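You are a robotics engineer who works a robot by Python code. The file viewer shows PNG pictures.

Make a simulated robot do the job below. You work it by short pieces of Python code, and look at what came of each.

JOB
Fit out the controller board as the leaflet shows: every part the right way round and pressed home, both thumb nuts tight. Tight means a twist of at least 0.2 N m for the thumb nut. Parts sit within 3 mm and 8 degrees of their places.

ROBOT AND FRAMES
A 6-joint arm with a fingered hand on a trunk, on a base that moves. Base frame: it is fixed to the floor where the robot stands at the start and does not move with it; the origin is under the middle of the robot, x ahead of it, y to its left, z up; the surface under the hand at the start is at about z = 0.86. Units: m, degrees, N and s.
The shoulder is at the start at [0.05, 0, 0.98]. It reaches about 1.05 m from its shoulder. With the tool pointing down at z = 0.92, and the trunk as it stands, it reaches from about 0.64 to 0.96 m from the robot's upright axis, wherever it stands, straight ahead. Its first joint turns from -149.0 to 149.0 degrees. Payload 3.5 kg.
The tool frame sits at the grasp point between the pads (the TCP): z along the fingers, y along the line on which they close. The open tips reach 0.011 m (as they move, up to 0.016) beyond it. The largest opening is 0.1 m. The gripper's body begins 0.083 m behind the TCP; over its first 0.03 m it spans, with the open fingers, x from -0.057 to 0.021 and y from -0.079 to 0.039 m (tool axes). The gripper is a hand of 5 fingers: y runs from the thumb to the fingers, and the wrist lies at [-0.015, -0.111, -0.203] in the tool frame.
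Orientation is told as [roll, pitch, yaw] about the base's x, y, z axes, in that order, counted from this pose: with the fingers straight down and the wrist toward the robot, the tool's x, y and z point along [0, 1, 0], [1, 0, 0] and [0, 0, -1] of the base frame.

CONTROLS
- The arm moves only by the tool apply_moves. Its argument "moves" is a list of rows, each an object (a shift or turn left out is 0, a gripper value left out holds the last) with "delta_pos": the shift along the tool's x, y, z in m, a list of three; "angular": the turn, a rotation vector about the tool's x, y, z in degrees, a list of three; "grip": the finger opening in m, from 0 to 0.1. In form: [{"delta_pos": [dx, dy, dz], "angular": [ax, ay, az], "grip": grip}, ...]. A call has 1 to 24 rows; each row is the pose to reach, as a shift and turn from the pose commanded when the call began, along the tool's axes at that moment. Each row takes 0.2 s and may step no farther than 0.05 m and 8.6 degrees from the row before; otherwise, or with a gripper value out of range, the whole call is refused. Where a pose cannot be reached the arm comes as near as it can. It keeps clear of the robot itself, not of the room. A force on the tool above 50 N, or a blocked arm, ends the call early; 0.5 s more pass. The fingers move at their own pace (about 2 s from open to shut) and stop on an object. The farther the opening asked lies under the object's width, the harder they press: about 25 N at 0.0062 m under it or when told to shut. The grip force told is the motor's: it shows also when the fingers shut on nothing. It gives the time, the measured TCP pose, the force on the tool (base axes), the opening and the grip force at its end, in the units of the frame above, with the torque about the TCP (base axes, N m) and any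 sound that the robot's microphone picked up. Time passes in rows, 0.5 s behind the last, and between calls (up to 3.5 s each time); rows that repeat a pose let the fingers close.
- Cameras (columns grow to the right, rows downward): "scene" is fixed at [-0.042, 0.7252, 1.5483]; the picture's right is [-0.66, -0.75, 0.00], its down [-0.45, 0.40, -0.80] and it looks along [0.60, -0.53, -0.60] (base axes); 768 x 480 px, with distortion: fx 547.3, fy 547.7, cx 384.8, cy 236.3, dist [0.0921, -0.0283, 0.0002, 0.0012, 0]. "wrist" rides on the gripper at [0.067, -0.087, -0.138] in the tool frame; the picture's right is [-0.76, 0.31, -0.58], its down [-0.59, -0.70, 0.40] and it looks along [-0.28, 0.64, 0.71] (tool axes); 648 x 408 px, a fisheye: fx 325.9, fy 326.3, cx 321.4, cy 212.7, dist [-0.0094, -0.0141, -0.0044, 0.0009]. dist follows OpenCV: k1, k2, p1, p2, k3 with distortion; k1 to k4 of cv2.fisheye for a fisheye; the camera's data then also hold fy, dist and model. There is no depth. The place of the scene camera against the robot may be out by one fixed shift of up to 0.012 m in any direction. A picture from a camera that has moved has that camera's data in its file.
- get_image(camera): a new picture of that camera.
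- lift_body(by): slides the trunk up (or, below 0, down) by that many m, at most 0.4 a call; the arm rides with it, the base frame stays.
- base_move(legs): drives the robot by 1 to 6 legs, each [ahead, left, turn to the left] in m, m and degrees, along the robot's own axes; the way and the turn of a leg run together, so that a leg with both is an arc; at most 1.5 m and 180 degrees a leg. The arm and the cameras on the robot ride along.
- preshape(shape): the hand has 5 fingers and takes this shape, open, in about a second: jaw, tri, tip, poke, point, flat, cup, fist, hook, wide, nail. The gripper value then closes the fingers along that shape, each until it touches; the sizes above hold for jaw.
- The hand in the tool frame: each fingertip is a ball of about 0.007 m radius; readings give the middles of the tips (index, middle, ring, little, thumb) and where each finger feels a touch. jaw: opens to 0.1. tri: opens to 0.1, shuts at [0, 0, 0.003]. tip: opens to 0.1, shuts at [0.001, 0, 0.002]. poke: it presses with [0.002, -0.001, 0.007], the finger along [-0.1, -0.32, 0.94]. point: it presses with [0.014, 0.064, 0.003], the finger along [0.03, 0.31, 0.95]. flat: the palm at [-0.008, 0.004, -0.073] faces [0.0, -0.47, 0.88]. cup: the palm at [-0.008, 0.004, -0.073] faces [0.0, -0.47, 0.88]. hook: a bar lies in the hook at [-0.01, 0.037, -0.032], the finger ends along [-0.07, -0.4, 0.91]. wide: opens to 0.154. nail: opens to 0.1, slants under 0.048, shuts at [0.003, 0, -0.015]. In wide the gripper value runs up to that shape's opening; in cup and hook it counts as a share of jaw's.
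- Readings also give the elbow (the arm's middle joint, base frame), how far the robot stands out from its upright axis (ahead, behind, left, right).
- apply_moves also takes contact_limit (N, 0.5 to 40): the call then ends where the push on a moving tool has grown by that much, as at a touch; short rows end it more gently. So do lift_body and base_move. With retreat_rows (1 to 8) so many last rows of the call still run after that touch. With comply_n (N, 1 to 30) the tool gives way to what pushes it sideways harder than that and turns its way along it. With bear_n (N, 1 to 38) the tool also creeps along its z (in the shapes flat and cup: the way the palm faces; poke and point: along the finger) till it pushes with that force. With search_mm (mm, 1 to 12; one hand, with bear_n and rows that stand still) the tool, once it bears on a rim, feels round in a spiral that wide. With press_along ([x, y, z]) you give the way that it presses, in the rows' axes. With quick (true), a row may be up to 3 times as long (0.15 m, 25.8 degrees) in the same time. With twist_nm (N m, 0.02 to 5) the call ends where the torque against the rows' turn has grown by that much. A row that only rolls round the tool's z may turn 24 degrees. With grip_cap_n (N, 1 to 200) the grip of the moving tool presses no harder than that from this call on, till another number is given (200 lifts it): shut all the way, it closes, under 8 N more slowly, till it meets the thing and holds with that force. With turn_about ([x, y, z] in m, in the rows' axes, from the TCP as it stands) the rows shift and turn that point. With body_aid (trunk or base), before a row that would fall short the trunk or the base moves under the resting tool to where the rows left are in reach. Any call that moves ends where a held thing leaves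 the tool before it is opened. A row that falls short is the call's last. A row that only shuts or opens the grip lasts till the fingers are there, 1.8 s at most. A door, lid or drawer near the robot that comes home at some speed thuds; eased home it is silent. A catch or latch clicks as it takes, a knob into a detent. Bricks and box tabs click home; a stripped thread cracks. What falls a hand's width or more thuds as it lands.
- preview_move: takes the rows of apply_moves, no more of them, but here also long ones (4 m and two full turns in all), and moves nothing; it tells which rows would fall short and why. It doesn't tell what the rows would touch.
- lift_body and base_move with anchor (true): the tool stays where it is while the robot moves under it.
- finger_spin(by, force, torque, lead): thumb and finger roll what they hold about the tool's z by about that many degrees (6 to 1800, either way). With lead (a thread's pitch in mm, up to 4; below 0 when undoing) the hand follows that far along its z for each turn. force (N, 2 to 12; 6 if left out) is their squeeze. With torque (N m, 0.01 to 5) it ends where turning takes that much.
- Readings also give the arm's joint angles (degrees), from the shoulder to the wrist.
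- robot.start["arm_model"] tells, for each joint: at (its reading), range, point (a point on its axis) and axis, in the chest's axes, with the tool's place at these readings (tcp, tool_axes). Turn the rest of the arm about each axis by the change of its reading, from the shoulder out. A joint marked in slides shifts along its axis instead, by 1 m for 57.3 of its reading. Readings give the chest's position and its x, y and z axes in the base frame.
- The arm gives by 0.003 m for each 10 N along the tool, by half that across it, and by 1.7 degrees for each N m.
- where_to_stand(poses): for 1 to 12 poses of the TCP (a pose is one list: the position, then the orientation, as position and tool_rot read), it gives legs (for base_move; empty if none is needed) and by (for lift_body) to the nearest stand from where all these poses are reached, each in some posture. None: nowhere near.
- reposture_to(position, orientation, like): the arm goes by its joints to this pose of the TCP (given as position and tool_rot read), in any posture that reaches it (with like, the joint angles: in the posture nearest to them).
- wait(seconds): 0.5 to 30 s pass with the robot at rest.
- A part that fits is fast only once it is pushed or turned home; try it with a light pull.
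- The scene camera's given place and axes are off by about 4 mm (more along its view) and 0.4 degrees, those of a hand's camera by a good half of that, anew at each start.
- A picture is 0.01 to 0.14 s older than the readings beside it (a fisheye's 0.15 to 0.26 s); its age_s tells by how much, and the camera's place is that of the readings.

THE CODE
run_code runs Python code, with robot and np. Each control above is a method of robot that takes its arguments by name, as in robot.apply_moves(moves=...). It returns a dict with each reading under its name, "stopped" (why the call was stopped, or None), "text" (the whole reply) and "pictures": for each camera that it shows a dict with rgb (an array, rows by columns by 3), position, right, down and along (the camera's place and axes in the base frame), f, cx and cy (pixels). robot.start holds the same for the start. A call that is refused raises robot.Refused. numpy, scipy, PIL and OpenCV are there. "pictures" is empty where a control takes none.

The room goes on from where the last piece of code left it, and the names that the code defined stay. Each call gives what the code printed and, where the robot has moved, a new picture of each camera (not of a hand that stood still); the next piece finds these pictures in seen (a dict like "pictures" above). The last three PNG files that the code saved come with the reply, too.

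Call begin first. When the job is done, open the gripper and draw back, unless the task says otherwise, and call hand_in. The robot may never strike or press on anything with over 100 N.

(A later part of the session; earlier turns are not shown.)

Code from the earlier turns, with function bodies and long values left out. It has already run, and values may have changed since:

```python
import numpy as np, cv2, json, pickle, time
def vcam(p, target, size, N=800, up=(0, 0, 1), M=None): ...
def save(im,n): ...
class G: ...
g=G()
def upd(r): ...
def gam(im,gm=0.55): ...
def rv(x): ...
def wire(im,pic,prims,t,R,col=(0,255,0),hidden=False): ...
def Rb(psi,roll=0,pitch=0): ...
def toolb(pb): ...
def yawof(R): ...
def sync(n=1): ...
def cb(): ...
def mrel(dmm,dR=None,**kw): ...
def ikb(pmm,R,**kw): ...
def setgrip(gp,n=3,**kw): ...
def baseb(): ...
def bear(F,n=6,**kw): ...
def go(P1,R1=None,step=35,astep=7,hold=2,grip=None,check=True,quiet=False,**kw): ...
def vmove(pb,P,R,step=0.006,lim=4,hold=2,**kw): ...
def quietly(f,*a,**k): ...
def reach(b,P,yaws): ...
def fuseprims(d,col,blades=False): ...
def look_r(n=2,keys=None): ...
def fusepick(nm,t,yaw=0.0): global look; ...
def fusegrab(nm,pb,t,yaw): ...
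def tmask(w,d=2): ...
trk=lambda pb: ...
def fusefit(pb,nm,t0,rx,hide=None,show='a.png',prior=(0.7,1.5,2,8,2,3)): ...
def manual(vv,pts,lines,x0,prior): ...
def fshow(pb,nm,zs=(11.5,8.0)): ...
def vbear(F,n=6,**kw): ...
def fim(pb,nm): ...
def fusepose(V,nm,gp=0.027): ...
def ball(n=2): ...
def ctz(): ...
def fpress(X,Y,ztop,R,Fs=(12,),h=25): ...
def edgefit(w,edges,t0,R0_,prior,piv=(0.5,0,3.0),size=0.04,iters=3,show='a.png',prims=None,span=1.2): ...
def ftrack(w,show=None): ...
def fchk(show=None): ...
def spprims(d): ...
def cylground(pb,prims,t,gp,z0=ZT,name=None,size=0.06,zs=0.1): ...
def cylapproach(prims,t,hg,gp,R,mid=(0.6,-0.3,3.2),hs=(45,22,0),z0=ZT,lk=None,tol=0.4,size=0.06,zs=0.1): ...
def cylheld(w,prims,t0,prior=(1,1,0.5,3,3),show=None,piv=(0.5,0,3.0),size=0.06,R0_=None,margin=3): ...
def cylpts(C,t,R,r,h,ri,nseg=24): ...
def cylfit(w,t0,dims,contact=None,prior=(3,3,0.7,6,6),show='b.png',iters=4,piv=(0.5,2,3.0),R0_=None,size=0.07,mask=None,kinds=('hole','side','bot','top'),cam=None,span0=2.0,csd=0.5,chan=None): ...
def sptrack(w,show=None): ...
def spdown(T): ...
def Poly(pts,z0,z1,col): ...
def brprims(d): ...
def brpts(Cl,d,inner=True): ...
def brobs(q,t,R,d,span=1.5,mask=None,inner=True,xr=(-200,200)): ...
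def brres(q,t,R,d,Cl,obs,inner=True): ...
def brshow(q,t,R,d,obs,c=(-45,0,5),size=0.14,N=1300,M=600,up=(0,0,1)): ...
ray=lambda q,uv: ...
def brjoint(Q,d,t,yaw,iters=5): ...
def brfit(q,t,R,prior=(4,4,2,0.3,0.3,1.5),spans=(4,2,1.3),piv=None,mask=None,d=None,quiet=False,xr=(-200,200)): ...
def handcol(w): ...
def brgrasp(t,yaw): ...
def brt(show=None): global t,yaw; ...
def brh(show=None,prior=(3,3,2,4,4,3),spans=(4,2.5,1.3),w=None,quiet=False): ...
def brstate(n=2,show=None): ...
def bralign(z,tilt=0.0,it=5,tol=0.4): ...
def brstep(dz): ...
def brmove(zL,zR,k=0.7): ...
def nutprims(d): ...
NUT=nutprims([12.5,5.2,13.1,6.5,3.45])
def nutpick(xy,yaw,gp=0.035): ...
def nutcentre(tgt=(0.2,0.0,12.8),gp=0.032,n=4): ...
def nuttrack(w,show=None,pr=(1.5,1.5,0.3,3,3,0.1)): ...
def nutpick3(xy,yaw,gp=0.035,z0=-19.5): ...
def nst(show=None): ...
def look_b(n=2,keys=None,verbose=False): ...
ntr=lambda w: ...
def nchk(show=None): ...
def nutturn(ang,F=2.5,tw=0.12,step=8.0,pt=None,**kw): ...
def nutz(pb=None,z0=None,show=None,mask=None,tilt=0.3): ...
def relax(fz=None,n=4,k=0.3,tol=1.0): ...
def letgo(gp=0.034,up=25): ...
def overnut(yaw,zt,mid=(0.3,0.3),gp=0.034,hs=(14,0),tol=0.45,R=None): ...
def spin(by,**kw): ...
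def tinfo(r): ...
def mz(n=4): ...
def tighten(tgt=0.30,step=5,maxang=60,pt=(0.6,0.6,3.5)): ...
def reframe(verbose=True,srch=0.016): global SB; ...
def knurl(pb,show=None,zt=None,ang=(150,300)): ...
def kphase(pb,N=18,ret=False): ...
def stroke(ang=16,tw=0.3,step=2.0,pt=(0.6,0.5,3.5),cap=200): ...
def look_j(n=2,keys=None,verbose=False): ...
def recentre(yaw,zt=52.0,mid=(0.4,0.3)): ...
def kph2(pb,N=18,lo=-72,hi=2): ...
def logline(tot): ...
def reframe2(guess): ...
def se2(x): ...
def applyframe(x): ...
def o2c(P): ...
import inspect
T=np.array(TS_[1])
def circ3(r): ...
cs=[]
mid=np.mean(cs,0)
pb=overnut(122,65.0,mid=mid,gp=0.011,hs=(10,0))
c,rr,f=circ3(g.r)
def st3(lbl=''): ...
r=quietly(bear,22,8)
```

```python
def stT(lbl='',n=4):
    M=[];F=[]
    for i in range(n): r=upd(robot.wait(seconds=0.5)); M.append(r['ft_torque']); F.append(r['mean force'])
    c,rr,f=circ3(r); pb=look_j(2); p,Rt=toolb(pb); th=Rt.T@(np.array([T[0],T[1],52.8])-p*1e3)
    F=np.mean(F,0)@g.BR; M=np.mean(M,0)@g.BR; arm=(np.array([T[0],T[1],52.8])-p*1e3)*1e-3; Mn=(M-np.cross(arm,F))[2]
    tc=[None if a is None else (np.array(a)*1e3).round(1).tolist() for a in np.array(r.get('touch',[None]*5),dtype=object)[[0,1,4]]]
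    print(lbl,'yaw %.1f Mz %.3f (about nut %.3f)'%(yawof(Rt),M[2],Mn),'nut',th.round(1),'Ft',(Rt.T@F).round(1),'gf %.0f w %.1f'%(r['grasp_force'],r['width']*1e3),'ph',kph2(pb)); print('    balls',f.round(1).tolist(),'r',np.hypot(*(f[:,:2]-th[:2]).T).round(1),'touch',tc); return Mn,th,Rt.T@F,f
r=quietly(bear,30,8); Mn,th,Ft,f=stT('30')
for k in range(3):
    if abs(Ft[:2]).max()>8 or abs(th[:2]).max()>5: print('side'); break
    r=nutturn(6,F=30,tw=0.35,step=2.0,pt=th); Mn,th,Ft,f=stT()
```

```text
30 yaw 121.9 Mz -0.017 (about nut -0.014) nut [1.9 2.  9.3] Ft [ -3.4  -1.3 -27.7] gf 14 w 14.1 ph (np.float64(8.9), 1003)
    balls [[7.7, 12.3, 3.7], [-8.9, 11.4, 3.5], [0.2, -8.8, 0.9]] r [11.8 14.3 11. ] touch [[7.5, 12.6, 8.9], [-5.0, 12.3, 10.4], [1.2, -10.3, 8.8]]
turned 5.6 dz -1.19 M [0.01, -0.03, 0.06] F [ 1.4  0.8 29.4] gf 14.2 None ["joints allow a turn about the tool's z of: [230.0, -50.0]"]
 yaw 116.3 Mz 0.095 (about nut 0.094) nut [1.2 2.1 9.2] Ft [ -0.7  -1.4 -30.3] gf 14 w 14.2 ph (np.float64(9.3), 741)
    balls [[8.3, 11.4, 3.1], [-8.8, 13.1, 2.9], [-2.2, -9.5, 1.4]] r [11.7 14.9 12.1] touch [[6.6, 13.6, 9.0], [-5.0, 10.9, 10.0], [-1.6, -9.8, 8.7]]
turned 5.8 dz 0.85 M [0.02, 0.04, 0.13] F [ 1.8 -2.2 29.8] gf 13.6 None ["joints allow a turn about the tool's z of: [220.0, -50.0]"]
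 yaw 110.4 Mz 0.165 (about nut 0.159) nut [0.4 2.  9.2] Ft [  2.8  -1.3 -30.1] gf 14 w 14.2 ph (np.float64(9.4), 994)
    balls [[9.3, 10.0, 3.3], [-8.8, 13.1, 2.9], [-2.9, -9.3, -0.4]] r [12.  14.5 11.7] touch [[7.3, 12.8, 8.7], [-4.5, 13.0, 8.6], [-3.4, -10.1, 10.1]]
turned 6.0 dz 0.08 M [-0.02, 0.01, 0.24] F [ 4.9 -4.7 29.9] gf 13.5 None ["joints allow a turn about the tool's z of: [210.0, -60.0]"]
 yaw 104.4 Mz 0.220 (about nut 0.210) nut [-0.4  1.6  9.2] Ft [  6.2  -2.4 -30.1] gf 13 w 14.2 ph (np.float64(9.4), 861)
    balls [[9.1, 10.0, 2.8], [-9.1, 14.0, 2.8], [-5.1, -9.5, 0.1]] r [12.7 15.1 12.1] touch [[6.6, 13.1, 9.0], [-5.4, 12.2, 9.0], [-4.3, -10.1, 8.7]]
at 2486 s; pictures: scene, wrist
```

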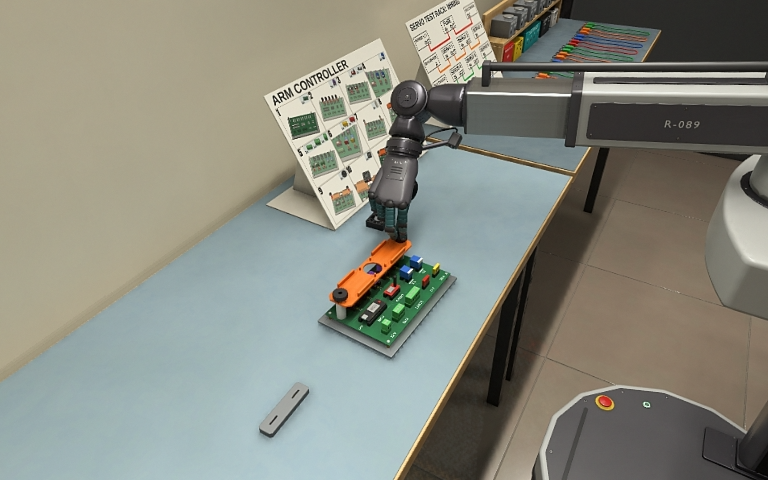

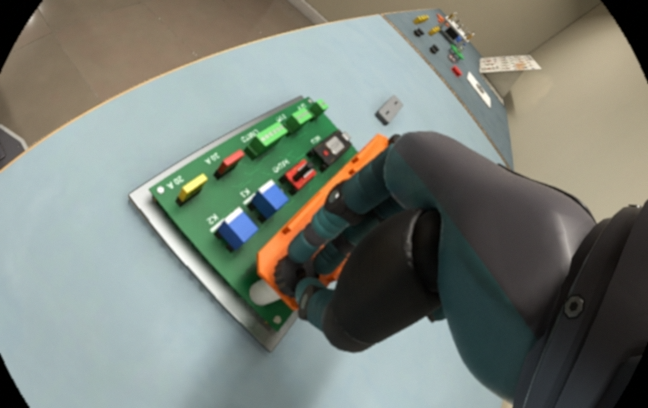

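```python
for k in range(3):
    r=nutturn(4,F=32,tw=0.35,step=1.4,pt=th+[0,6,0]); Mn,th,Ft,f=stT()
    if abs(Ft[:2]).max()>11 or abs(th[:2]).max()>5 or Mn>0.29: print('stop'); break
```

```text
turned 4.0 dz -0.62 M [0.01, -0.05, 0.19] F [ 4.3 -4.1 32.4] gf 13.0 None ["joints allow a turn about the tool's z of: [210.0, -60.0]"]
 yaw 100.4 Mz 0.220 (about nut 0.216) nut [-1.2  1.2  9. ] Ft [  5.6  -2.6 -32.4] gf 13 w 14.1 ph (np.float64(8.7), 948)
    balls [[9.2, 9.9, 2.7], [-9.1, 14.0, 2.8], [-6.8, -9.1, -0.2]] r [13.6 15.  11.7] touch [[6.8, 12.1, 9.7], [-6.6, 13.9, 8.8], [-6.6, -10.5, 7.9]]
turned 4.2 dz -0.60 M [-0.02, -0.08, 0.11] F [ 3.  -3.5 31.8] gf 13.1 None ["joints allow a turn about the tool's z of: [210.0, -70.0]"]
 yaw 96.2 Mz 0.100 (about nut 0.097) nut [-0.7  1.1  8.8] Ft [  4.1  -2.5 -32.6] gf 13 w 14.2 ph (np.float64(9.3), 876)
    balls [[7.9, 9.8, 1.7], [-8.6, 13.3, 3.0], [-6.8, -9.1, -0.2]] r [12.2 14.5 11.9] touch [[8.0, 11.2, 8.6], [-6.0, 11.9, 9.4], [-6.4, -8.9, 7.9]]
turned 3.9 dz 0.07 M [-0.01, -0.08, 0.14] F [ 3.1 -3.3 31.4] gf 12.9 None ["joints allow a turn about the tool's z of: [200.0, -70.0]"]
 yaw 92.4 Mz 0.100 (about nut 0.099) nut [-0.7  0.9  8.5] Ft [  2.5  -1.7 -32.3] gf 12 w 14.2 ph (np.float64(9.7), 1023)
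    balls [[7.8, 8.2, 2.8], [-8.3, 13.3, 2.7], [-7.2, -7.9, 0.1]] r [11.2 14.6 10.9] touch [[6.8, 9.9, 7.8], [-5.3, 10.6, 8.3], [-6.9, -9.0, 8.3]]
at 2495 s; pictures: scene, wrist
```

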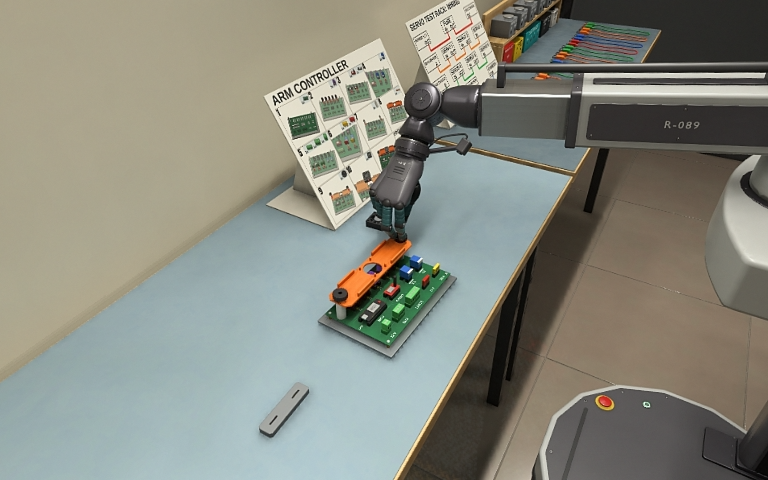

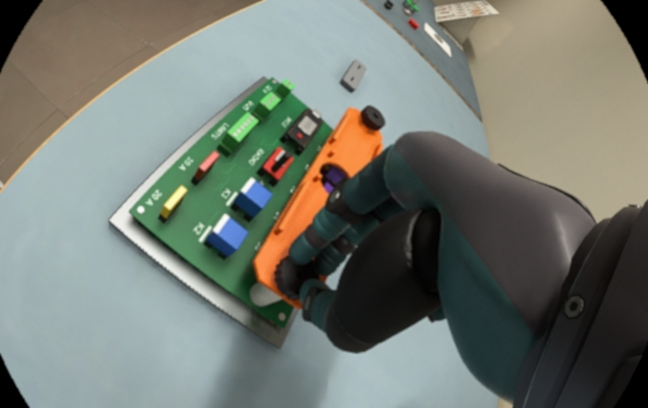

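```python
r=setgrip(0.011,2,grip_cap_n=1); print(tinfo(r))
r=nutturn(-10,F=0,tw=0.15,step=2.0,pt=th+[0,6,0])
r=mrel([0,0,4],step=0.001,quiet=True); print(tinfo(r)); sync(1)
r=upd(robot.wait(seconds=0.5)); print(tinfo(r))
```

```text
gf 1.8 w 14.1 F [ 1.7 -1.5 32.9] M [0.03, -0.04, 0.12] touch [[8.4, 9.9, 7.3], [-7.4, 10.3, 7.7], [-7.0, -9.3, 9.0]]
turned -9.7 dz -0.30 M [-0.03, -0.02, 0.03] F [ 2.  -0.3 32.1] gf 0.8 None ["joints allow a turn about the tool's z of: [210.0, -60.0]"]
gf 0.9 w 16.4 F [ 2.2  1.3 22.1] M [-0.01, -0.02, 0.03] touch [[7.3, 10.8, 8.0], [-6.1, 10.2, 8.1], [-3.7, -9.1, 8.0]]
gf 0.8 w 16.4 F [ 1.8  2.2 22.9] M [-0.03, -0.04, 0.03] touch [[8.6, 11.2, 7.6], [-6.1, 9.5, 8.0], [-4.8, -9.2, 7.6]]
at 2499 s; pictures: scene, wrist
```

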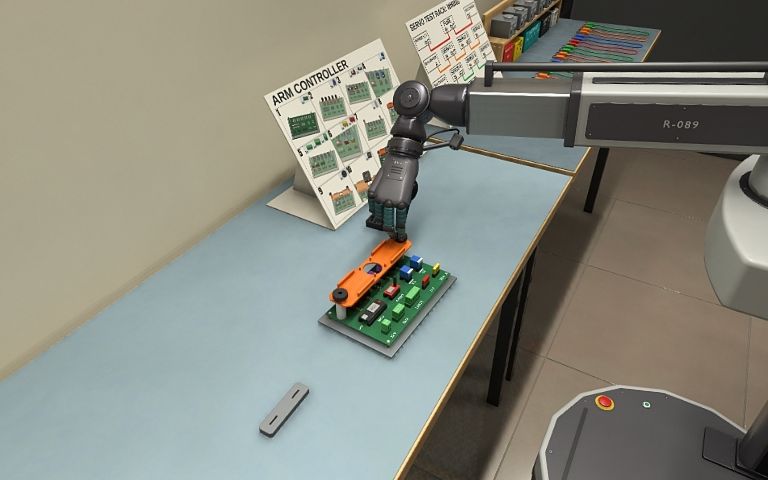

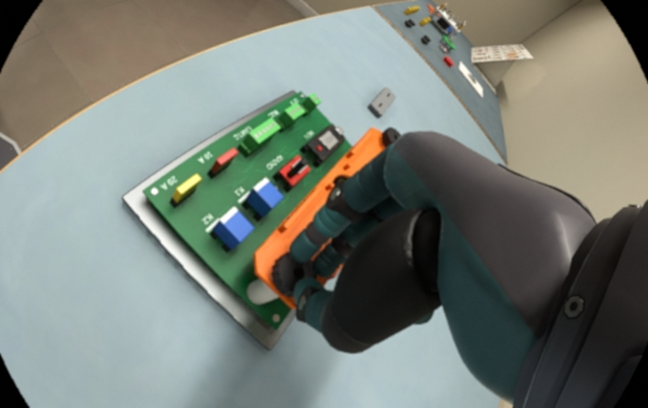

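```python
for i in range(4):
    r=mrel([0,0,3],step=0.001,quiet=True); print(tinfo(r))
sync(1); r=setgrip(0.03,4); r=mrel([0,0,6],step=0.003,quiet=True); sync(1)
pb=look_j(4); print(kph2(pb),kphase(pb)); xx=reframe(srch=0.006)
v=vcam(pb,(T+[0,0,3])*1e-3,0.06,600); save(gam(v['rgb'],0.6),'a.png')
```

```text
gf 1.4 w 15.3 F [ 0.8  2.  16.2] M [0.0, -0.03, 0.05] touch [[7.6, 11.3, 7.8], [-6.3, 10.2, 8.3], [-3.7, -8.9, 7.3]]
gf 0.2 w 14.7 F [ 0.2  1.6 10. ] M [-0.03, -0.03, 0.0] touch [[8.0, 12.0, 7.6], [-6.3, 10.0, 8.2], [-3.4, -8.3, 8.3]]
gf 1.0 w 14.4 F [-0.3  1.6  3.9] M [0.02, -0.03, 0.0] touch [[7.6, 12.4, 8.3], None, [-2.9, -9.8, 8.9]]
OFF/STOP  None [-0.0002  0.0005 -0.0085]
gf 0.7 w 14.7 F [-0.7  0.5  0.7] M [-0.06, -0.01, 0.03] touch [None, None, None]
(np.float64(9.8), 940) [10.2  6.3]
board moved [-0.03  0.01  0.  ] n 13 res 0.16
at 2505 s; pictures: scene, wrist, a.png
```

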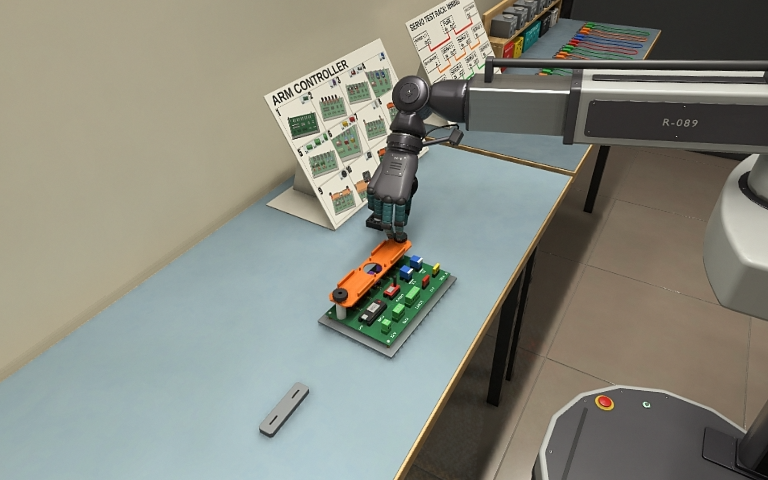

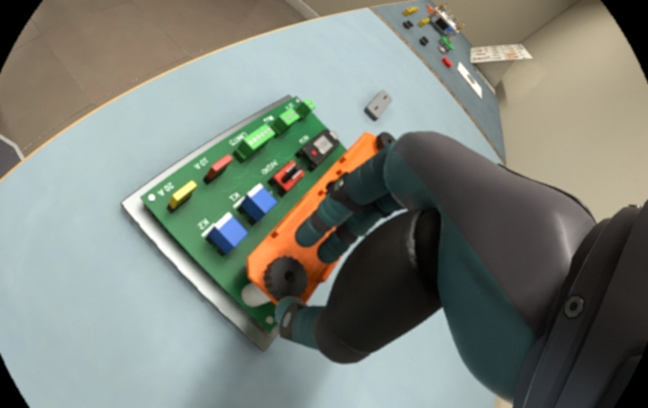

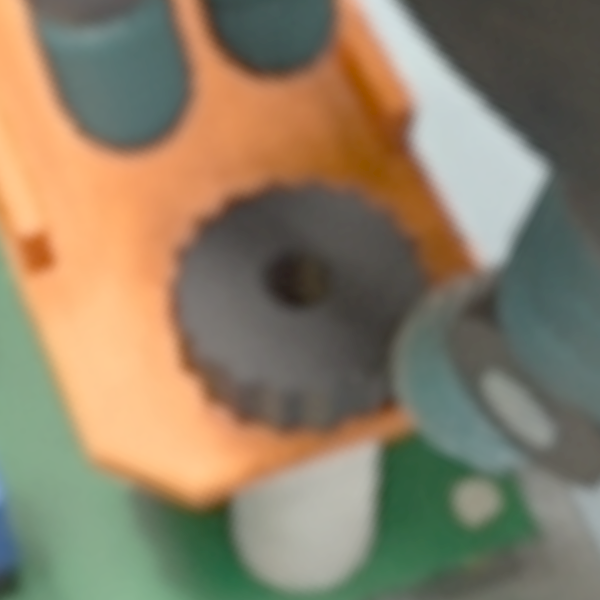

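```python
r=setgrip(0.030,3,grip_cap_n=200)
r=upd(robot.wait(seconds=0.5)); f=np.array(r['fingertips'])*1e3; print(f.round(1).tolist(), cb()[0])
fm=(f[0]+f[1])/2; mid=(0.3,fm[1]-7.0); print(mid)
pb=overnut(120,67.0,mid=mid,gp=0.030,hs=(8,0))
r=mrel([0,0,-7],step=0.002,contact_limit=2,quiet=True); print(r['stopped']); sync(1); st3()
r=quietly(bear,8,6); st3('8')
```

```text
[[8.2, 21.6, 3.4], [-8.1, 22.3, 4.3], [-22.6, -17.4, -41.1], [-33.0, -15.5, -48.7], [0.2, -23.0, 3.9]] [95.6199 40.2263 70.6665]
(0.3, np.float64(14.950000000000003))
over nut: left [ 0.04 -0.56 -0.57] t=2512.2 idx [ 8.2 21.6  3.4] th [  0.2 -23.    3.9] gf 0.1 touch None F [0.2, 0.1, 0.5]
OFF/STOP  stopped in row 3: the force on the tool changed by as much as was asked; the commanded pose now lies on the row's line, as far along as the tool got [-0.0009 -0.001   0.0047]
stopped in row 3: the force on the tool changed by as much as was asked; the commanded pose now lies on the row's line, as far along as the tool got
 z 66.7 nut top in tool [ 0.4 15.5 13.9] Ft [ 0.  -0.2 -0.4] gf 0.1 w 30.3 M [0.01, 0.01, 0.05] ph 9.1
    balls [[8.2, 21.6, 3.4], [-8.1, 22.3, 4.3], [0.2, -23.0, 3.9]] r [ 9.9 10.8 38.5] touch [None, None, None]
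8 z 65.4 nut top in tool [ 0.3 14.8 12.7] Ft [-0.9  0.8 -9.5] gf 0.1 w 30.1 M [0.2, 0.11, 0.01] ph 9.3
    balls [[8.2, 21.6, 3.4], [-8.8, 21.7, 3.9], [0.2, -23.0, 3.9]] r [10.4 11.5 37.8] touch [None, [-7.6, 22.7, 11.5], None]
at 2516 s; pictures: scene, wrist
```

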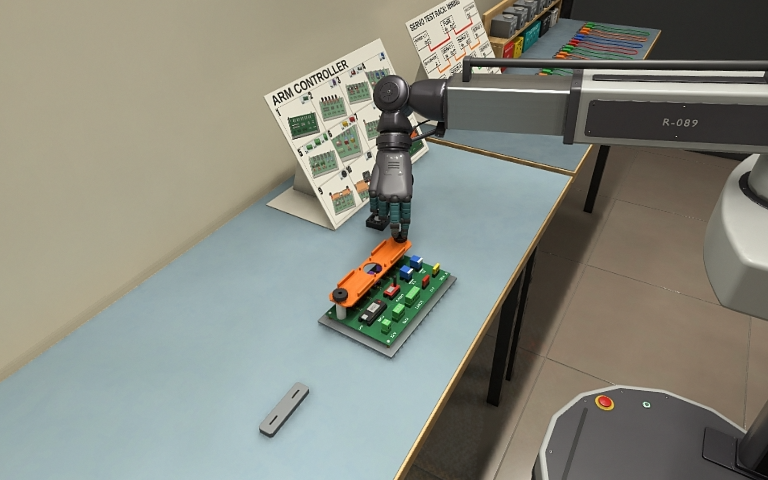

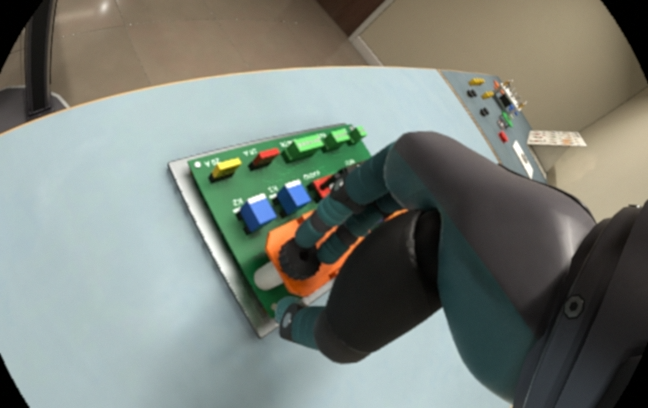

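```python
def cop(n=4,zc=11.5):
    M=[];F=[]
    for i in range(n): r=upd(robot.wait(seconds=0.5)); M.append(r['ft_torque']); F.append(r['mean force'])
    Rt=cb()[1]; F=Rt.T@(np.mean(F,0)@g.BR); M=Rt.T@(np.mean(M,0)@g.BR); z=zc*1e-3
    xx=(z*F[0]-M[1])/F[2]; yy=(M[0]+z*F[1])/F[2]
    print('Ft',F.round(1),'M',M.round(3),'cop %.1f %.1f'%(xx*1e3,yy*1e3),[None if a is None else (np.array(a)*1e3).round(1).tolist() for a in np.array(r.get('touch',[None]*5),dtype=object)[[0,1,4]]],(np.array(r['fingertips'])[:2]*1e3).round(1).tolist()); return xx*1e3,yy*1e3,F,M
r=quietly(bear,18,8); cop(); st3('18')
```

```text
Ft [ -1.2   1.1 -19.1] M [-0.435 -0.155  0.04 ] cop -7.4 22.1 [None, [-6.5, 23.0, 12.6], None] [[8.2, 21.6, 3.4], [-8.4, 21.7, 4.0]]
18 z 64.9 nut top in tool [ 0.8 14.3 12.4] Ft [ -1.2  -0.4 -19.2] gf 0.0 w 30.7 M [0.42, 0.2, -0.02] ph 8.3
    balls [[8.2, 21.6, 3.4], [-8.4, 21.7, 4.0], [0.2, -23.0, 3.9]] r [10.4 11.8 37.3] touch [None, [-6.5, 22.5, 11.7], None]
at 2520 s; pictures: scene, wrist
```

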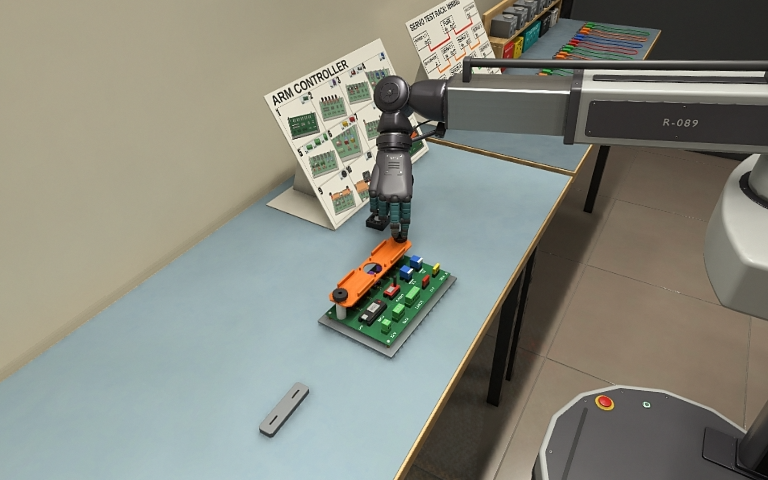

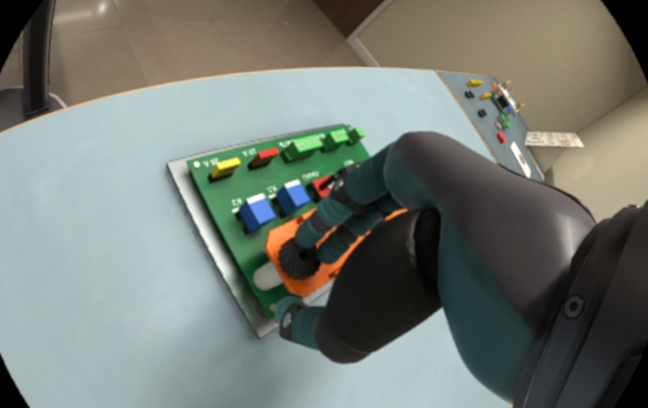

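```python
def tiltabout(av,pt,F,n=3):
    a=cb()[1].T@np.array([0,0,-1.0]); av=np.array(av,float)
    rows=[dict(delta_pos=[0,0,0],angular=(av*(i+1)/n).tolist()) for i in range(n)]; rows+= [dict(rows[-1])]*2
    r=upd(robot.apply_moves(moves=rows,turn_about=(np.array(pt)*1e-3).tolist(),bear_n=F,press_along=a.tolist())); 
    if r['stopped']: print(r['stopped'])
    sync(1); return r
for k in range(4):
    tiltabout([0,-2,0],[-7,22,12],16); cx,cy,F_,M_=cop()
    if cx>-3: break
st3()
```

```text
Ft [ -2.6  -1.2 -14.3] M [-0.31  -0.107  0.065] cop -5.4 22.6 [None, [-4.9, 23.2, 10.4], None] [[8.2, 21.6, 3.4], [-8.8, 22.3, 4.1]]
Ft [ -3.7  -0.5 -17.5] M [-0.405 -0.082  0.095] cop -2.2 23.4 [[8.1, 26.5, 10.6], [-3.9, 22.3, 11.5], None] [[9.1, 22.4, 3.8], [-8.8, 22.3, 4.1]]
 z 65.1 nut top in tool [ 0.7 15.2 12.5] Ft [ -3.8  -0.4 -17.8] gf 0.0 w 28.4 M [0.34, 0.23, -0.06] ph 8.0
    balls [[9.1, 22.4, 3.8], [-8.8, 22.3, 4.1], [0.2, -23.0, 3.9]] r [11.1 11.9 38.2] touch [[7.8, 26.6, 10.7], [-4.7, 23.4, 11.9], None]
at 2527 s; pictures: scene, wrist
```

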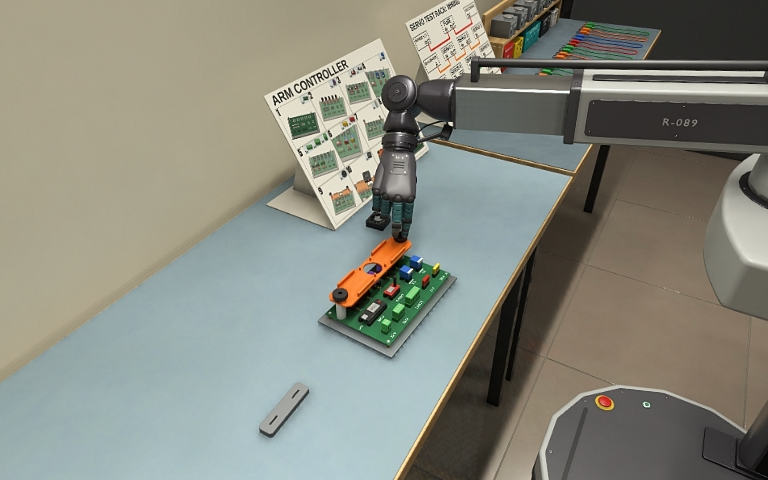

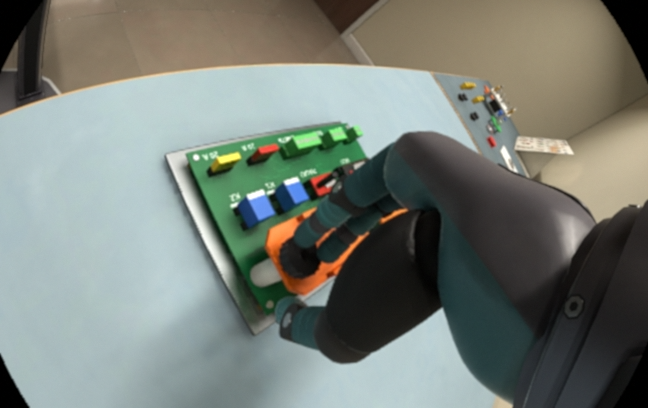

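```python
tiltabout([0,-1,0],[0,24,11.5],26); r=tiltabout([0,0,0],[0,24,11.5],35); cop()
Mn,th,Ft,f=stT('35')
for k in range(4):
    r=nutturn(6,F=35,tw=0.6,step=1.5,pt=th); Mn,th,Ft,f=stT(); xx=reframe(srch=0.004)
    if abs(Ft[:2]).max()>15 or Mn>0.29 or abs(xx[:2]).max()>0.7: print('stop'); break
```

```text
Ft [ -2.    1.7 -31.8] M [-0.776 -0.061  0.023] cop -1.2 23.8 [[8.5, 23.1, 10.0], [-5.8, 23.5, 10.9], None] [[8.9, 24.3, 4.0], [-8.5, 22.4, 2.8]]
35 yaw 120.1 Mz 0.050 (about nut 0.028) nut [-0.1 13.7 12.4] Ft [ -1.7   4.5 -32.2] gf 0 w 30.4 ph (np.float64(8.4), 612)
    balls [[9.9, 22.6, 4.4], [-8.4, 21.7, 4.0], [0.2, -23.0, 3.9]] r [13.4 11.5 36.7] touch [None, [-3.6, 23.5, 12.2], None]
turned 5.7 dz 0.73 M [0.73, 0.39, 0.11] F [-2.1 -3.7 34.7] gf 0.1 None ["joints allow a turn about the tool's z of: [240.0, -70.0]"]
 yaw 114.2 Mz 0.132 (about nut 0.064) nut [-1.4 13.4 11.5] Ft [  1.2   4.1 -34.6] gf 0 w 29.9 ph (np.float64(9.0), 732)
    balls [[8.9, 21.2, 3.5], [-9.0, 22.6, 4.4], [0.2, -23.0, 3.9]] r [12.9 11.9 36.5] touch [[8.9, 21.3, 10.2], [-4.3, 22.8, 11.2], None]
board moved [-0.02  0.01 -0.  ] n 13 res 0.16
turned 5.8 dz -0.69 M [0.81, 0.44, 0.23] F [-0.8 -8.1 35.5] gf 0.0 None ["joints allow a turn about the tool's z of: [240.0, -70.0]"]
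 yaw 108.5 Mz 0.222 (about nut 0.101) nut [-2.3 13.1 12.5] Ft [  4.9   3.8 -35.1] gf 0 w 29.8 ph (np.float64(9.1), 783)
    balls [[8.9, 21.2, 3.5], [-8.6, 22.3, 4.0], [0.2, -23.0, 3.9]] r [13.8 11.2 36.2] touch [None, [-4.5, 22.7, 11.3], None]
board moved [-0.03  0.03  0.01] n 13 res 0.16
turned 5.8 dz -0.42 M [0.77, 0.37, 0.26] F [ 0.8 -9.7 34.5] gf 0.1 None ["joints allow a turn about the tool's z of: [230.0, -80.0]"]
 yaw 102.6 Mz 0.267 (about nut 0.123) nut [-2.5 12.7 13.2] Ft [  6.8   3.5 -34.7] gf 0 w 30.3 ph (np.float64(7.6), 520)
    balls [[9.6, 21.7, 4.0], [-9.1, 22.1, 3.2], [0.2, -23.0, 3.9]] r [15.1 11.5 35.8] touch [None, [-3.9, 22.8, 11.6], None]
board moved [-0.02  0.04  0.  ] n 13 res 0.16
turned 5.7 dz 0.44 M [0.78, 0.25, 0.29] F [  0.1 -12.4  34.3] gf 0.1 None ["joints allow a turn about the tool's z of: [230.0, -90.0]"]
 yaw 96.8 Mz 0.275 (about nut 0.112) nut [-2.6 13.1 12.8] Ft [  8.4   2.2 -35. ] gf 0 w 30.5 ph (np.float64(9.1), 457)
    balls [[9.6, 21.7, 4.0], [-8.9, 21.4, 4.2], [0.2, -23.0, 3.9]] r [14.9 10.4 36.2] touch [None, [-3.8, 23.5, 11.1], None]
board moved [-0.03  0.08  0.02] n 13 res 0.16
at 2548 s; pictures: scene, wrist
```

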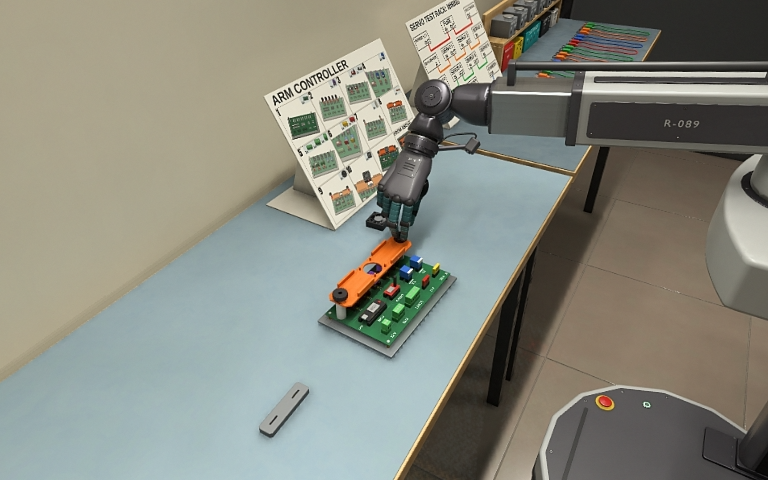

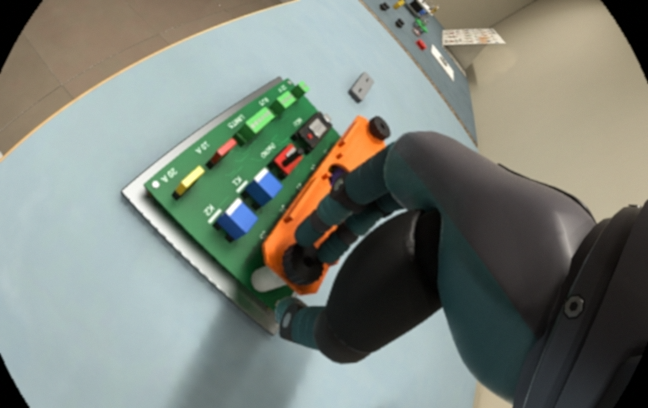

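```python
r=nutturn(-14,F=30,tw=0.6,step=2.0,pt=th)
for i in range(5):
    r=mrel([0,0,3],step=0.001,quiet=True); print(tinfo(r))
r=mrel([0,0,22],step=0.004,quiet=True); sync(1)
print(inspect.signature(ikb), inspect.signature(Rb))
def Rt2(yaw,beta,gam_=0): return Rb(yaw)@rv([beta,0,0])@rv([0,gam_,0])
for y in (120,110,100,90,70,50):
    print(y,ikb(np.array([T[0]+20,T[1],60]),Rt2(y,-27),baseb()) if 0 else '')
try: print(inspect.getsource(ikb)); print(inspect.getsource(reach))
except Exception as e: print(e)
```

```text
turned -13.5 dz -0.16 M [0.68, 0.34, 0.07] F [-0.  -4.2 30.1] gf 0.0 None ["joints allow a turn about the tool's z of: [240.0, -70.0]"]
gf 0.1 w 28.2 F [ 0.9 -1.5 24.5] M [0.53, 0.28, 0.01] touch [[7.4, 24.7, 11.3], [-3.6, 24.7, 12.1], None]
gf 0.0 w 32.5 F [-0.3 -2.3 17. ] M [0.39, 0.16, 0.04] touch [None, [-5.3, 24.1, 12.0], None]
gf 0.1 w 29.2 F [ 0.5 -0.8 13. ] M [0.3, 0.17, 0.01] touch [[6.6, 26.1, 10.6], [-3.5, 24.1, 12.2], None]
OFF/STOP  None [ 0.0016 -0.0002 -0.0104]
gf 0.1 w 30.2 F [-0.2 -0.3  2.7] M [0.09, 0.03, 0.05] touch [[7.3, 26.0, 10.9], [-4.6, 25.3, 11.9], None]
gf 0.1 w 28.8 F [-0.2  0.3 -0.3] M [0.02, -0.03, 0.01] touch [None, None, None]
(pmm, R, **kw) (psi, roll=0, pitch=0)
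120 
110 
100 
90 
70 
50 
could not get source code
at 2558 s; pictures: scene, wrist
```

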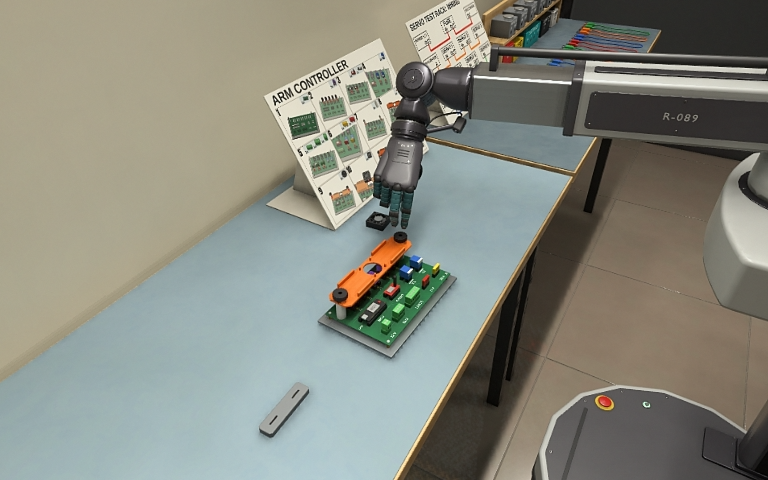

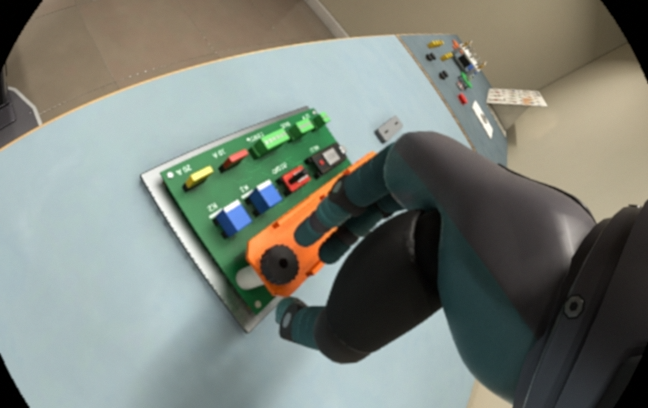

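```python
r=setgrip(0.045,5); r=upd(robot.wait(seconds=0.5)); f=np.array(r['fingertips'])*1e3; print(f.round(1).tolist())
def pose2(yaw,beta,gam_,f,d=7.5,h=0.0):
    R=Rt2(yaw,beta,gam_); fm=(f[0]+f[1])/2; y0=Rb(yaw)[:,1]
    ball=np.array([T[0],T[1],52.8+7+h])+y0*d
    return ball-R@fm,R
for y in (120,110,100,90,70,50):
    P,R=pose2(y,-27,-3,f); print(y,P.round(1),'thumb',(P+R@f[4]).round(0),ikb(P,R))
```

```text
[[8.8, 28.8, 4.0], [-8.2, 28.5, 3.6], [-22.6, -17.4, -41.1], [-33.0, -15.5, -48.7], [0.1, -29.9, 2.4]]
120 [112.3  48.7  50.2] thumb [134.  62.  34.] {'yaw': 4.2, 'el': -11.4, 'L': 0.687, 'bend': 102.3, 'ok': True}
110 [113.8  45.6  50.2] thumb [138.  54.  34.] {'yaw': 3.2, 'el': -12.0, 'L': 0.653, 'bend': 94.4, 'ok': True}
100 [114.7  42.3  50.2] thumb [140.  47.  34.] {'yaw': 2.6, 'el': -12.7, 'L': 0.617, 'bend': 85.9, 'ok': True}
90 [115.   38.9  50.2] thumb [141.  39.  34.] {'yaw': 2.5, 'el': -13.5, 'L': 0.582, 'bend': 76.7, 'ok': True}
70 [113.9  32.1  50.2] thumb [138.  23.  34.] {'yaw': 4.7, 'el': -15.3, 'L': 0.513, 'bend': 56.2, 'ok': True}
50 [110.5  26.1  50.2] thumb [130.  10.  34.] {'yaw': 10.4, 'el': -17.2, 'L': 0.459, 'bend': 32.5, 'ok': False}
at 2564 s; pictures: scene, wrist
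```

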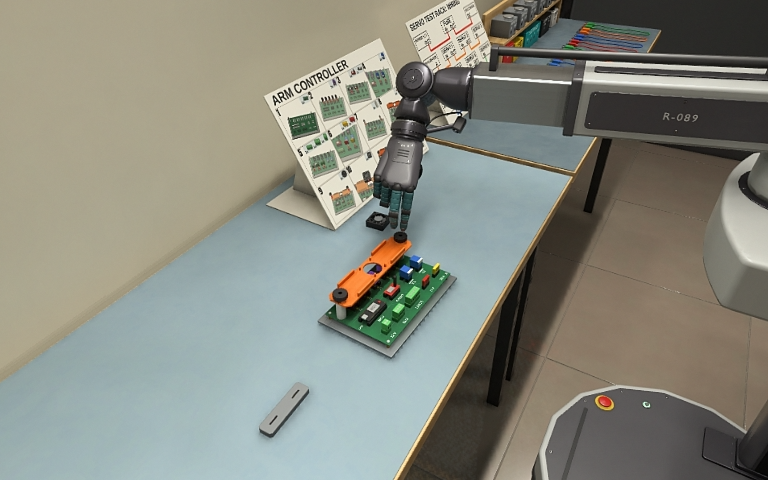

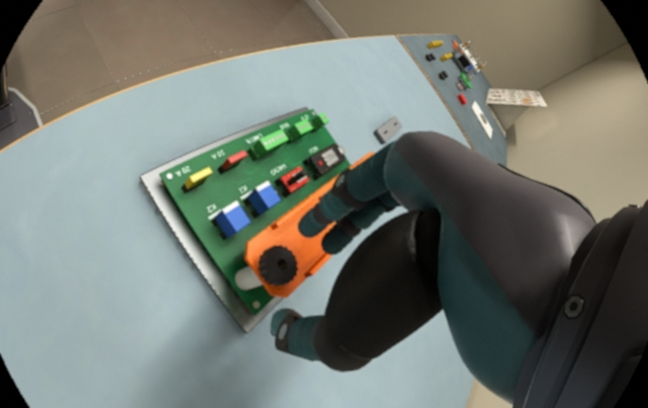

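```python
F45=np.array([[8.9,29.0,3.6],[-8.6,29.0,4.0],[0,0,0],[0,0,0],[0,-30,3]])
def over2(yaw,beta,gam_,d,hs=(14,4),f=F45,tol=0.45):
    P,R=pose2(yaw,beta,gam_,f,d)
    if cb()[0][2]>P[2]+22: go(P+[0,0,max(30,cb()[0][2]-P[2])],R,quiet=True); go(P+[0,0,26],R,quiet=True)
    for h in hs:
        pb=look_j(2); r=vmove(pb,P+[0,0,h],R,step=0.004,lim=2.5)
        if r['stopped']: print('TOUCH',tinfo(r)); return
    for i in range(4):
        pb=look_j(2); p,Rt=toolb(pb); dd=P+[0,0,hs[-1]]-p*1e3
        if (abs(dd[:2]).max()<tol and abs(dd[2])<0.6) or i==3: break
        r=mrel(dd*0.75,hold=3,quiet=True,contact_limit=2.5)
    print('left',dd.round(2),pb.get('ok')); return pb
def st2(lbl='',n=4):
    M=[];F=[];tc=[]
    for i in range(n):
        r=upd(robot.wait(seconds=0.5)); M.append(r['ft_torque']); F.append(r['mean force']); tc.append([[np.nan]*3 if a is None else np.array(a)*1e3 for a in np.array(r.get('touch',[None]*5),dtype=object)[[0,1,4]]])
    f=np.array(r['fingertips'])[[0,1]]*1e3; pb=look_j(2); p,Rt=toolb(pb); N=np.array([T[0],T[1],52.8]); th=Rt.T@(N-p*1e3)
    F=np.mean(F,0)@g.BR; M=np.mean(M,0)@g.BR; Mn=M-np.cross((N-p*1e3)*1e-3,F)
    yw=np.degrees(np.arctan2(-Rt[0,1],Rt[1,1])); R0=Rb(yw); h=lambda q:R0.T@(p*1e3+Rt@q-N)
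    Fh=R0.T@F; Mh=R0.T@Mn; cp=np.array([-Mh[1],Mh[0]])/Fh[2]*1e3 if abs(Fh[2])>3 else np.zeros(2)
    import warnings
    with warnings.catch_warnings():
        warnings.simplefilter('ignore'); tm=np.nanmean(np.array(tc,float),0)
    print(lbl,'yaw %.1f TWIST %.3f'%(yw,Mn[2]),'F',Fh.round(1),'cop',cp.round(1),'gf %.0f'%r['grasp_force'],'ph',[float(a) for a in kph2(pb)],pb.get('ok'))
    print('    balls',[h(q).round(1).tolist() for q in f],'touch',[None if np.isnan(q[0]) else h(q).round(1).tolist() for q in tm],'tool',f.round(1).tolist())
    return Mn[2],th,Fh,cp
pb=over2(120,-27,-3,7.0); st2()
```

```text
left [-0.28  0.94 -0.26] False
 yaw 120.0 TWIST 0.008 F [-0.1 -0.1  0. ] cop [0. 0.] gf 0 ph [6.9, 188.0] False
    balls [[9.5, 7.5, -10.3], [-7.5, 6.6, -11.5]] touch [None, None, None] tool [[8.8, 28.8, 4.0], [-8.2, 28.5, 3.6]]
at 2574 s; pictures: scene, wrist
```

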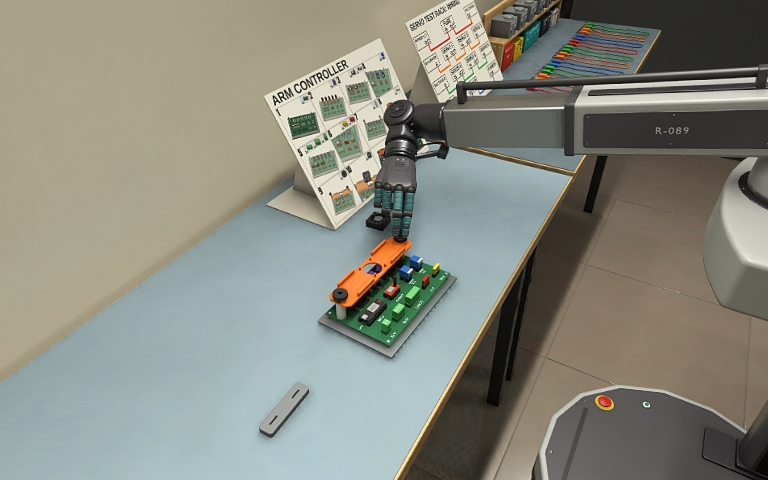

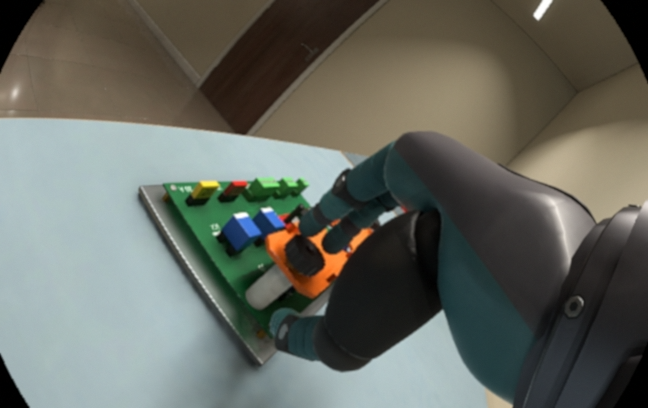

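```python
pb=look_j(3); print(g.nz, g.joff)
v=vcam(pb,(T+[0,0,0])*1e-3,0.07,600); im=gam(v['rgb'],0.6)
print(NUT)
w_=wire(im.copy(),v,NUT,np.array([T[0],T[1],g.nz])*1e-3,np.eye(3))
save(np.hstack([im,w_]),'a.png')
```

```text
40.36726617414931 [-0.2944  1.3583  0.2134]
[{'t': 'c', 'poly': array([[ 0.0066,  0.    ],
       [ 0.0061,  0.0025],
       [ 0.0047,  0.0047],
       [ 0.0025,  0.0061],
       [ 0.    ,  0.0066],
       [-0.0025,  0.0061],
       [-0.0047,  0.0047],
       [-0.0061,  0.0025],
       [-0.0066,  0.    ],
       [-0.0061, -0.0025],
       [-0.0047, -0.0047],
       [-0.0025, -0.0061],
       [-0.    , -0.0066],
       [ 0.0025, -0.0061],
       [ 0.0047, -0.0047],
       [ 0.0061, -0.0025]]), 'z0': 0.0, 'z1': 0.005200000000000001, 'col': array([90., 80., 30.]), 'lay': 0, 'flat': False, 'grp': 'collar'}, {'t': 'c', 'poly': array([[ 0.0126,  0.    ],
       [ 0.0121,  0.0033],
       [ 0.0109,  0.0063],
       [ 0.0089,  0.0089],
       [ 0.0063,  0.0109],
       [ 0.0033,  0.0121],
       [ 0.    ,  0.0126],
       [-0.0033,  0.0121],
       [-0.0063,  0.0109],
       [-0.0089,  0.0089],
       [-0.0109,  0.0063],
       [-0.0121,  0.0033],
       [-0.0126,  0.    ],
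       [-0.0121, -0.0033],
       [-0.0109, -0.0063],
       [-0.0089, -0.0089],
       [-0.0063, -0.0109],
       [-0.0033, -0.0121],
       [-0.    , -0.0126],
       [ 0.0033, -0.0121],
       [ 0.0063, -0.0109],
       [ 0.0089, -0.0089],
       [ 0.0109, -0.0063],
       [ 0.0121, -0.0033]]), 'z0': 0.005200000000000001, 'z1': 0.0131, 'col': array([45., 45., 45.]), 'lay': 1, 'flat': False, 'grp': 'head'}, {'t': 'c', 'poly': array([[ 0.0126,  0.    ],
       [ 0.0121,  0.0033],
       [ 0.0109,  0.0063],
       [ 0.0089,  0.0089],
       [ 0.0063,  0.0109],
       [ 0.0033,  0.0121],
       [ 0.    ,  0.0126],
       [-0.0033,  0.0121],
       [-0.0063,  0.0109],
       [-0.0089,  0.0089],
       [-0.0109,  0.0063],
       [-0.0121,  0.0033],
       [-0.0126,  0.    ],
       [-0.0121, -0.0033],
       [-0.0109, -0.0063],
       [-0.0089, -0.0089],
       [-0.0063, -0.0109],
       [-0.0033, -0.0121],
       [-0.    , -0.0126],
       [ 0.0033, -0.0121],
       [ 0.0063, -0.0109],
       [ 0.0089, -0.0089],
       [ 0.0109, -0.0063],
       [ 0.0121, -0.0033]]), 'z0': 0.013049999999999999, 'z1': 0.0131, 'col': array([80., 75., 72.]), 'lay': 2, 'flat': True, 'grp': 'top'}, {'t': 'c', 'poly': array([[ 0.0035,  0.    ],
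       [ 0.0032,  0.0015],
       [ 0.0022,  0.0027],
       [ 0.0008,  0.0034],
       [-0.0008,  0.0034],
       [-0.0022,  0.0027],
       [-0.0032,  0.0015],
       [-0.0035,  0.    ],
       [-0.0032, -0.0015],
       [-0.0022, -0.0027],
       [-0.0008, -0.0034],
       [ 0.0008, -0.0034],
       [ 0.0022, -0.0027],
       [ 0.0032, -0.0015]]), 'z0': 0.0131, 'z1': 0.01315, 'col': array([50., 35., 20.]), 'lay': 3, 'flat': True, 'grp': 'hole'}]
at 2574 s; pictures: a.png
```

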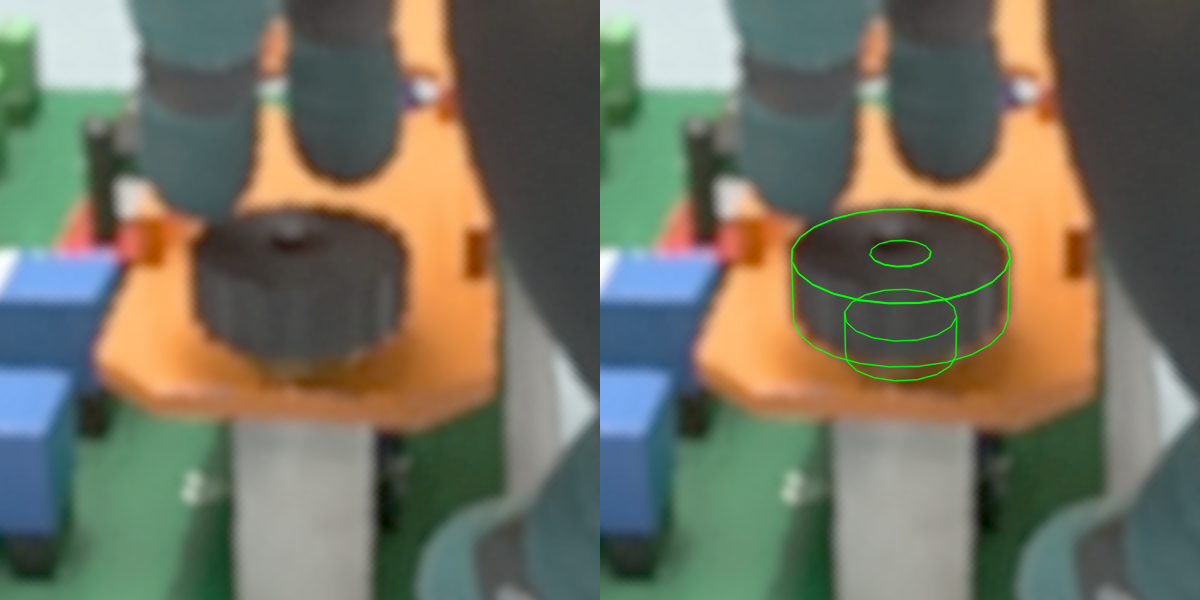

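```python
r=mrel([0,0,-6],step=0.002,contact_limit=2,quiet=True); print(r['stopped']); sync(1)
r=tiltabout([0,0,0],[0,29,10],8); st2('8')
r=tiltabout([0,0,0],[0,29,10],16,n=5); Mn,th,Fh,cp=st2('16')
```

```text
OFF/STOP  stopped in row 4: the force on the tool changed by as much as was asked; the commanded pose now lies on the row's line, as far along as the tool got [-0.0012  0.0004  0.0026]
stopped in row 4: the force on the tool changed by as much as was asked; the commanded pose now lies on the row's line, as far along as the tool got
8 yaw 120.3 TWIST 0.008 F [-0.5  0.3 -7.1] cop [6.  5.7] gf 0 ph [7.3, 109.0] False
    balls [[9.2, 7.3, -6.6], [-7.7, 5.8, -8.0]] touch [[9.7, 7.4, -2.3], [-7.4, 6.9, -2.3], None] tool [[8.3, 29.6, 4.6], [-8.7, 29.0, 3.6]]
16 yaw 120.3 TWIST -0.011 F [ -0.9   1.3 -17.9] cop [4.5 6.8] gf 0 ph [7.3, 57.0] False
    balls [[9.7, 7.0, -6.4], [-8.2, 5.4, -6.8]] touch [[9.8, 6.8, -2.0], [-8.0, 6.4, -2.8], None] tool [[8.8, 30.2, 4.0], [-9.2, 29.1, 3.9]]
at 2582 s; pictures: scene, wrist
```

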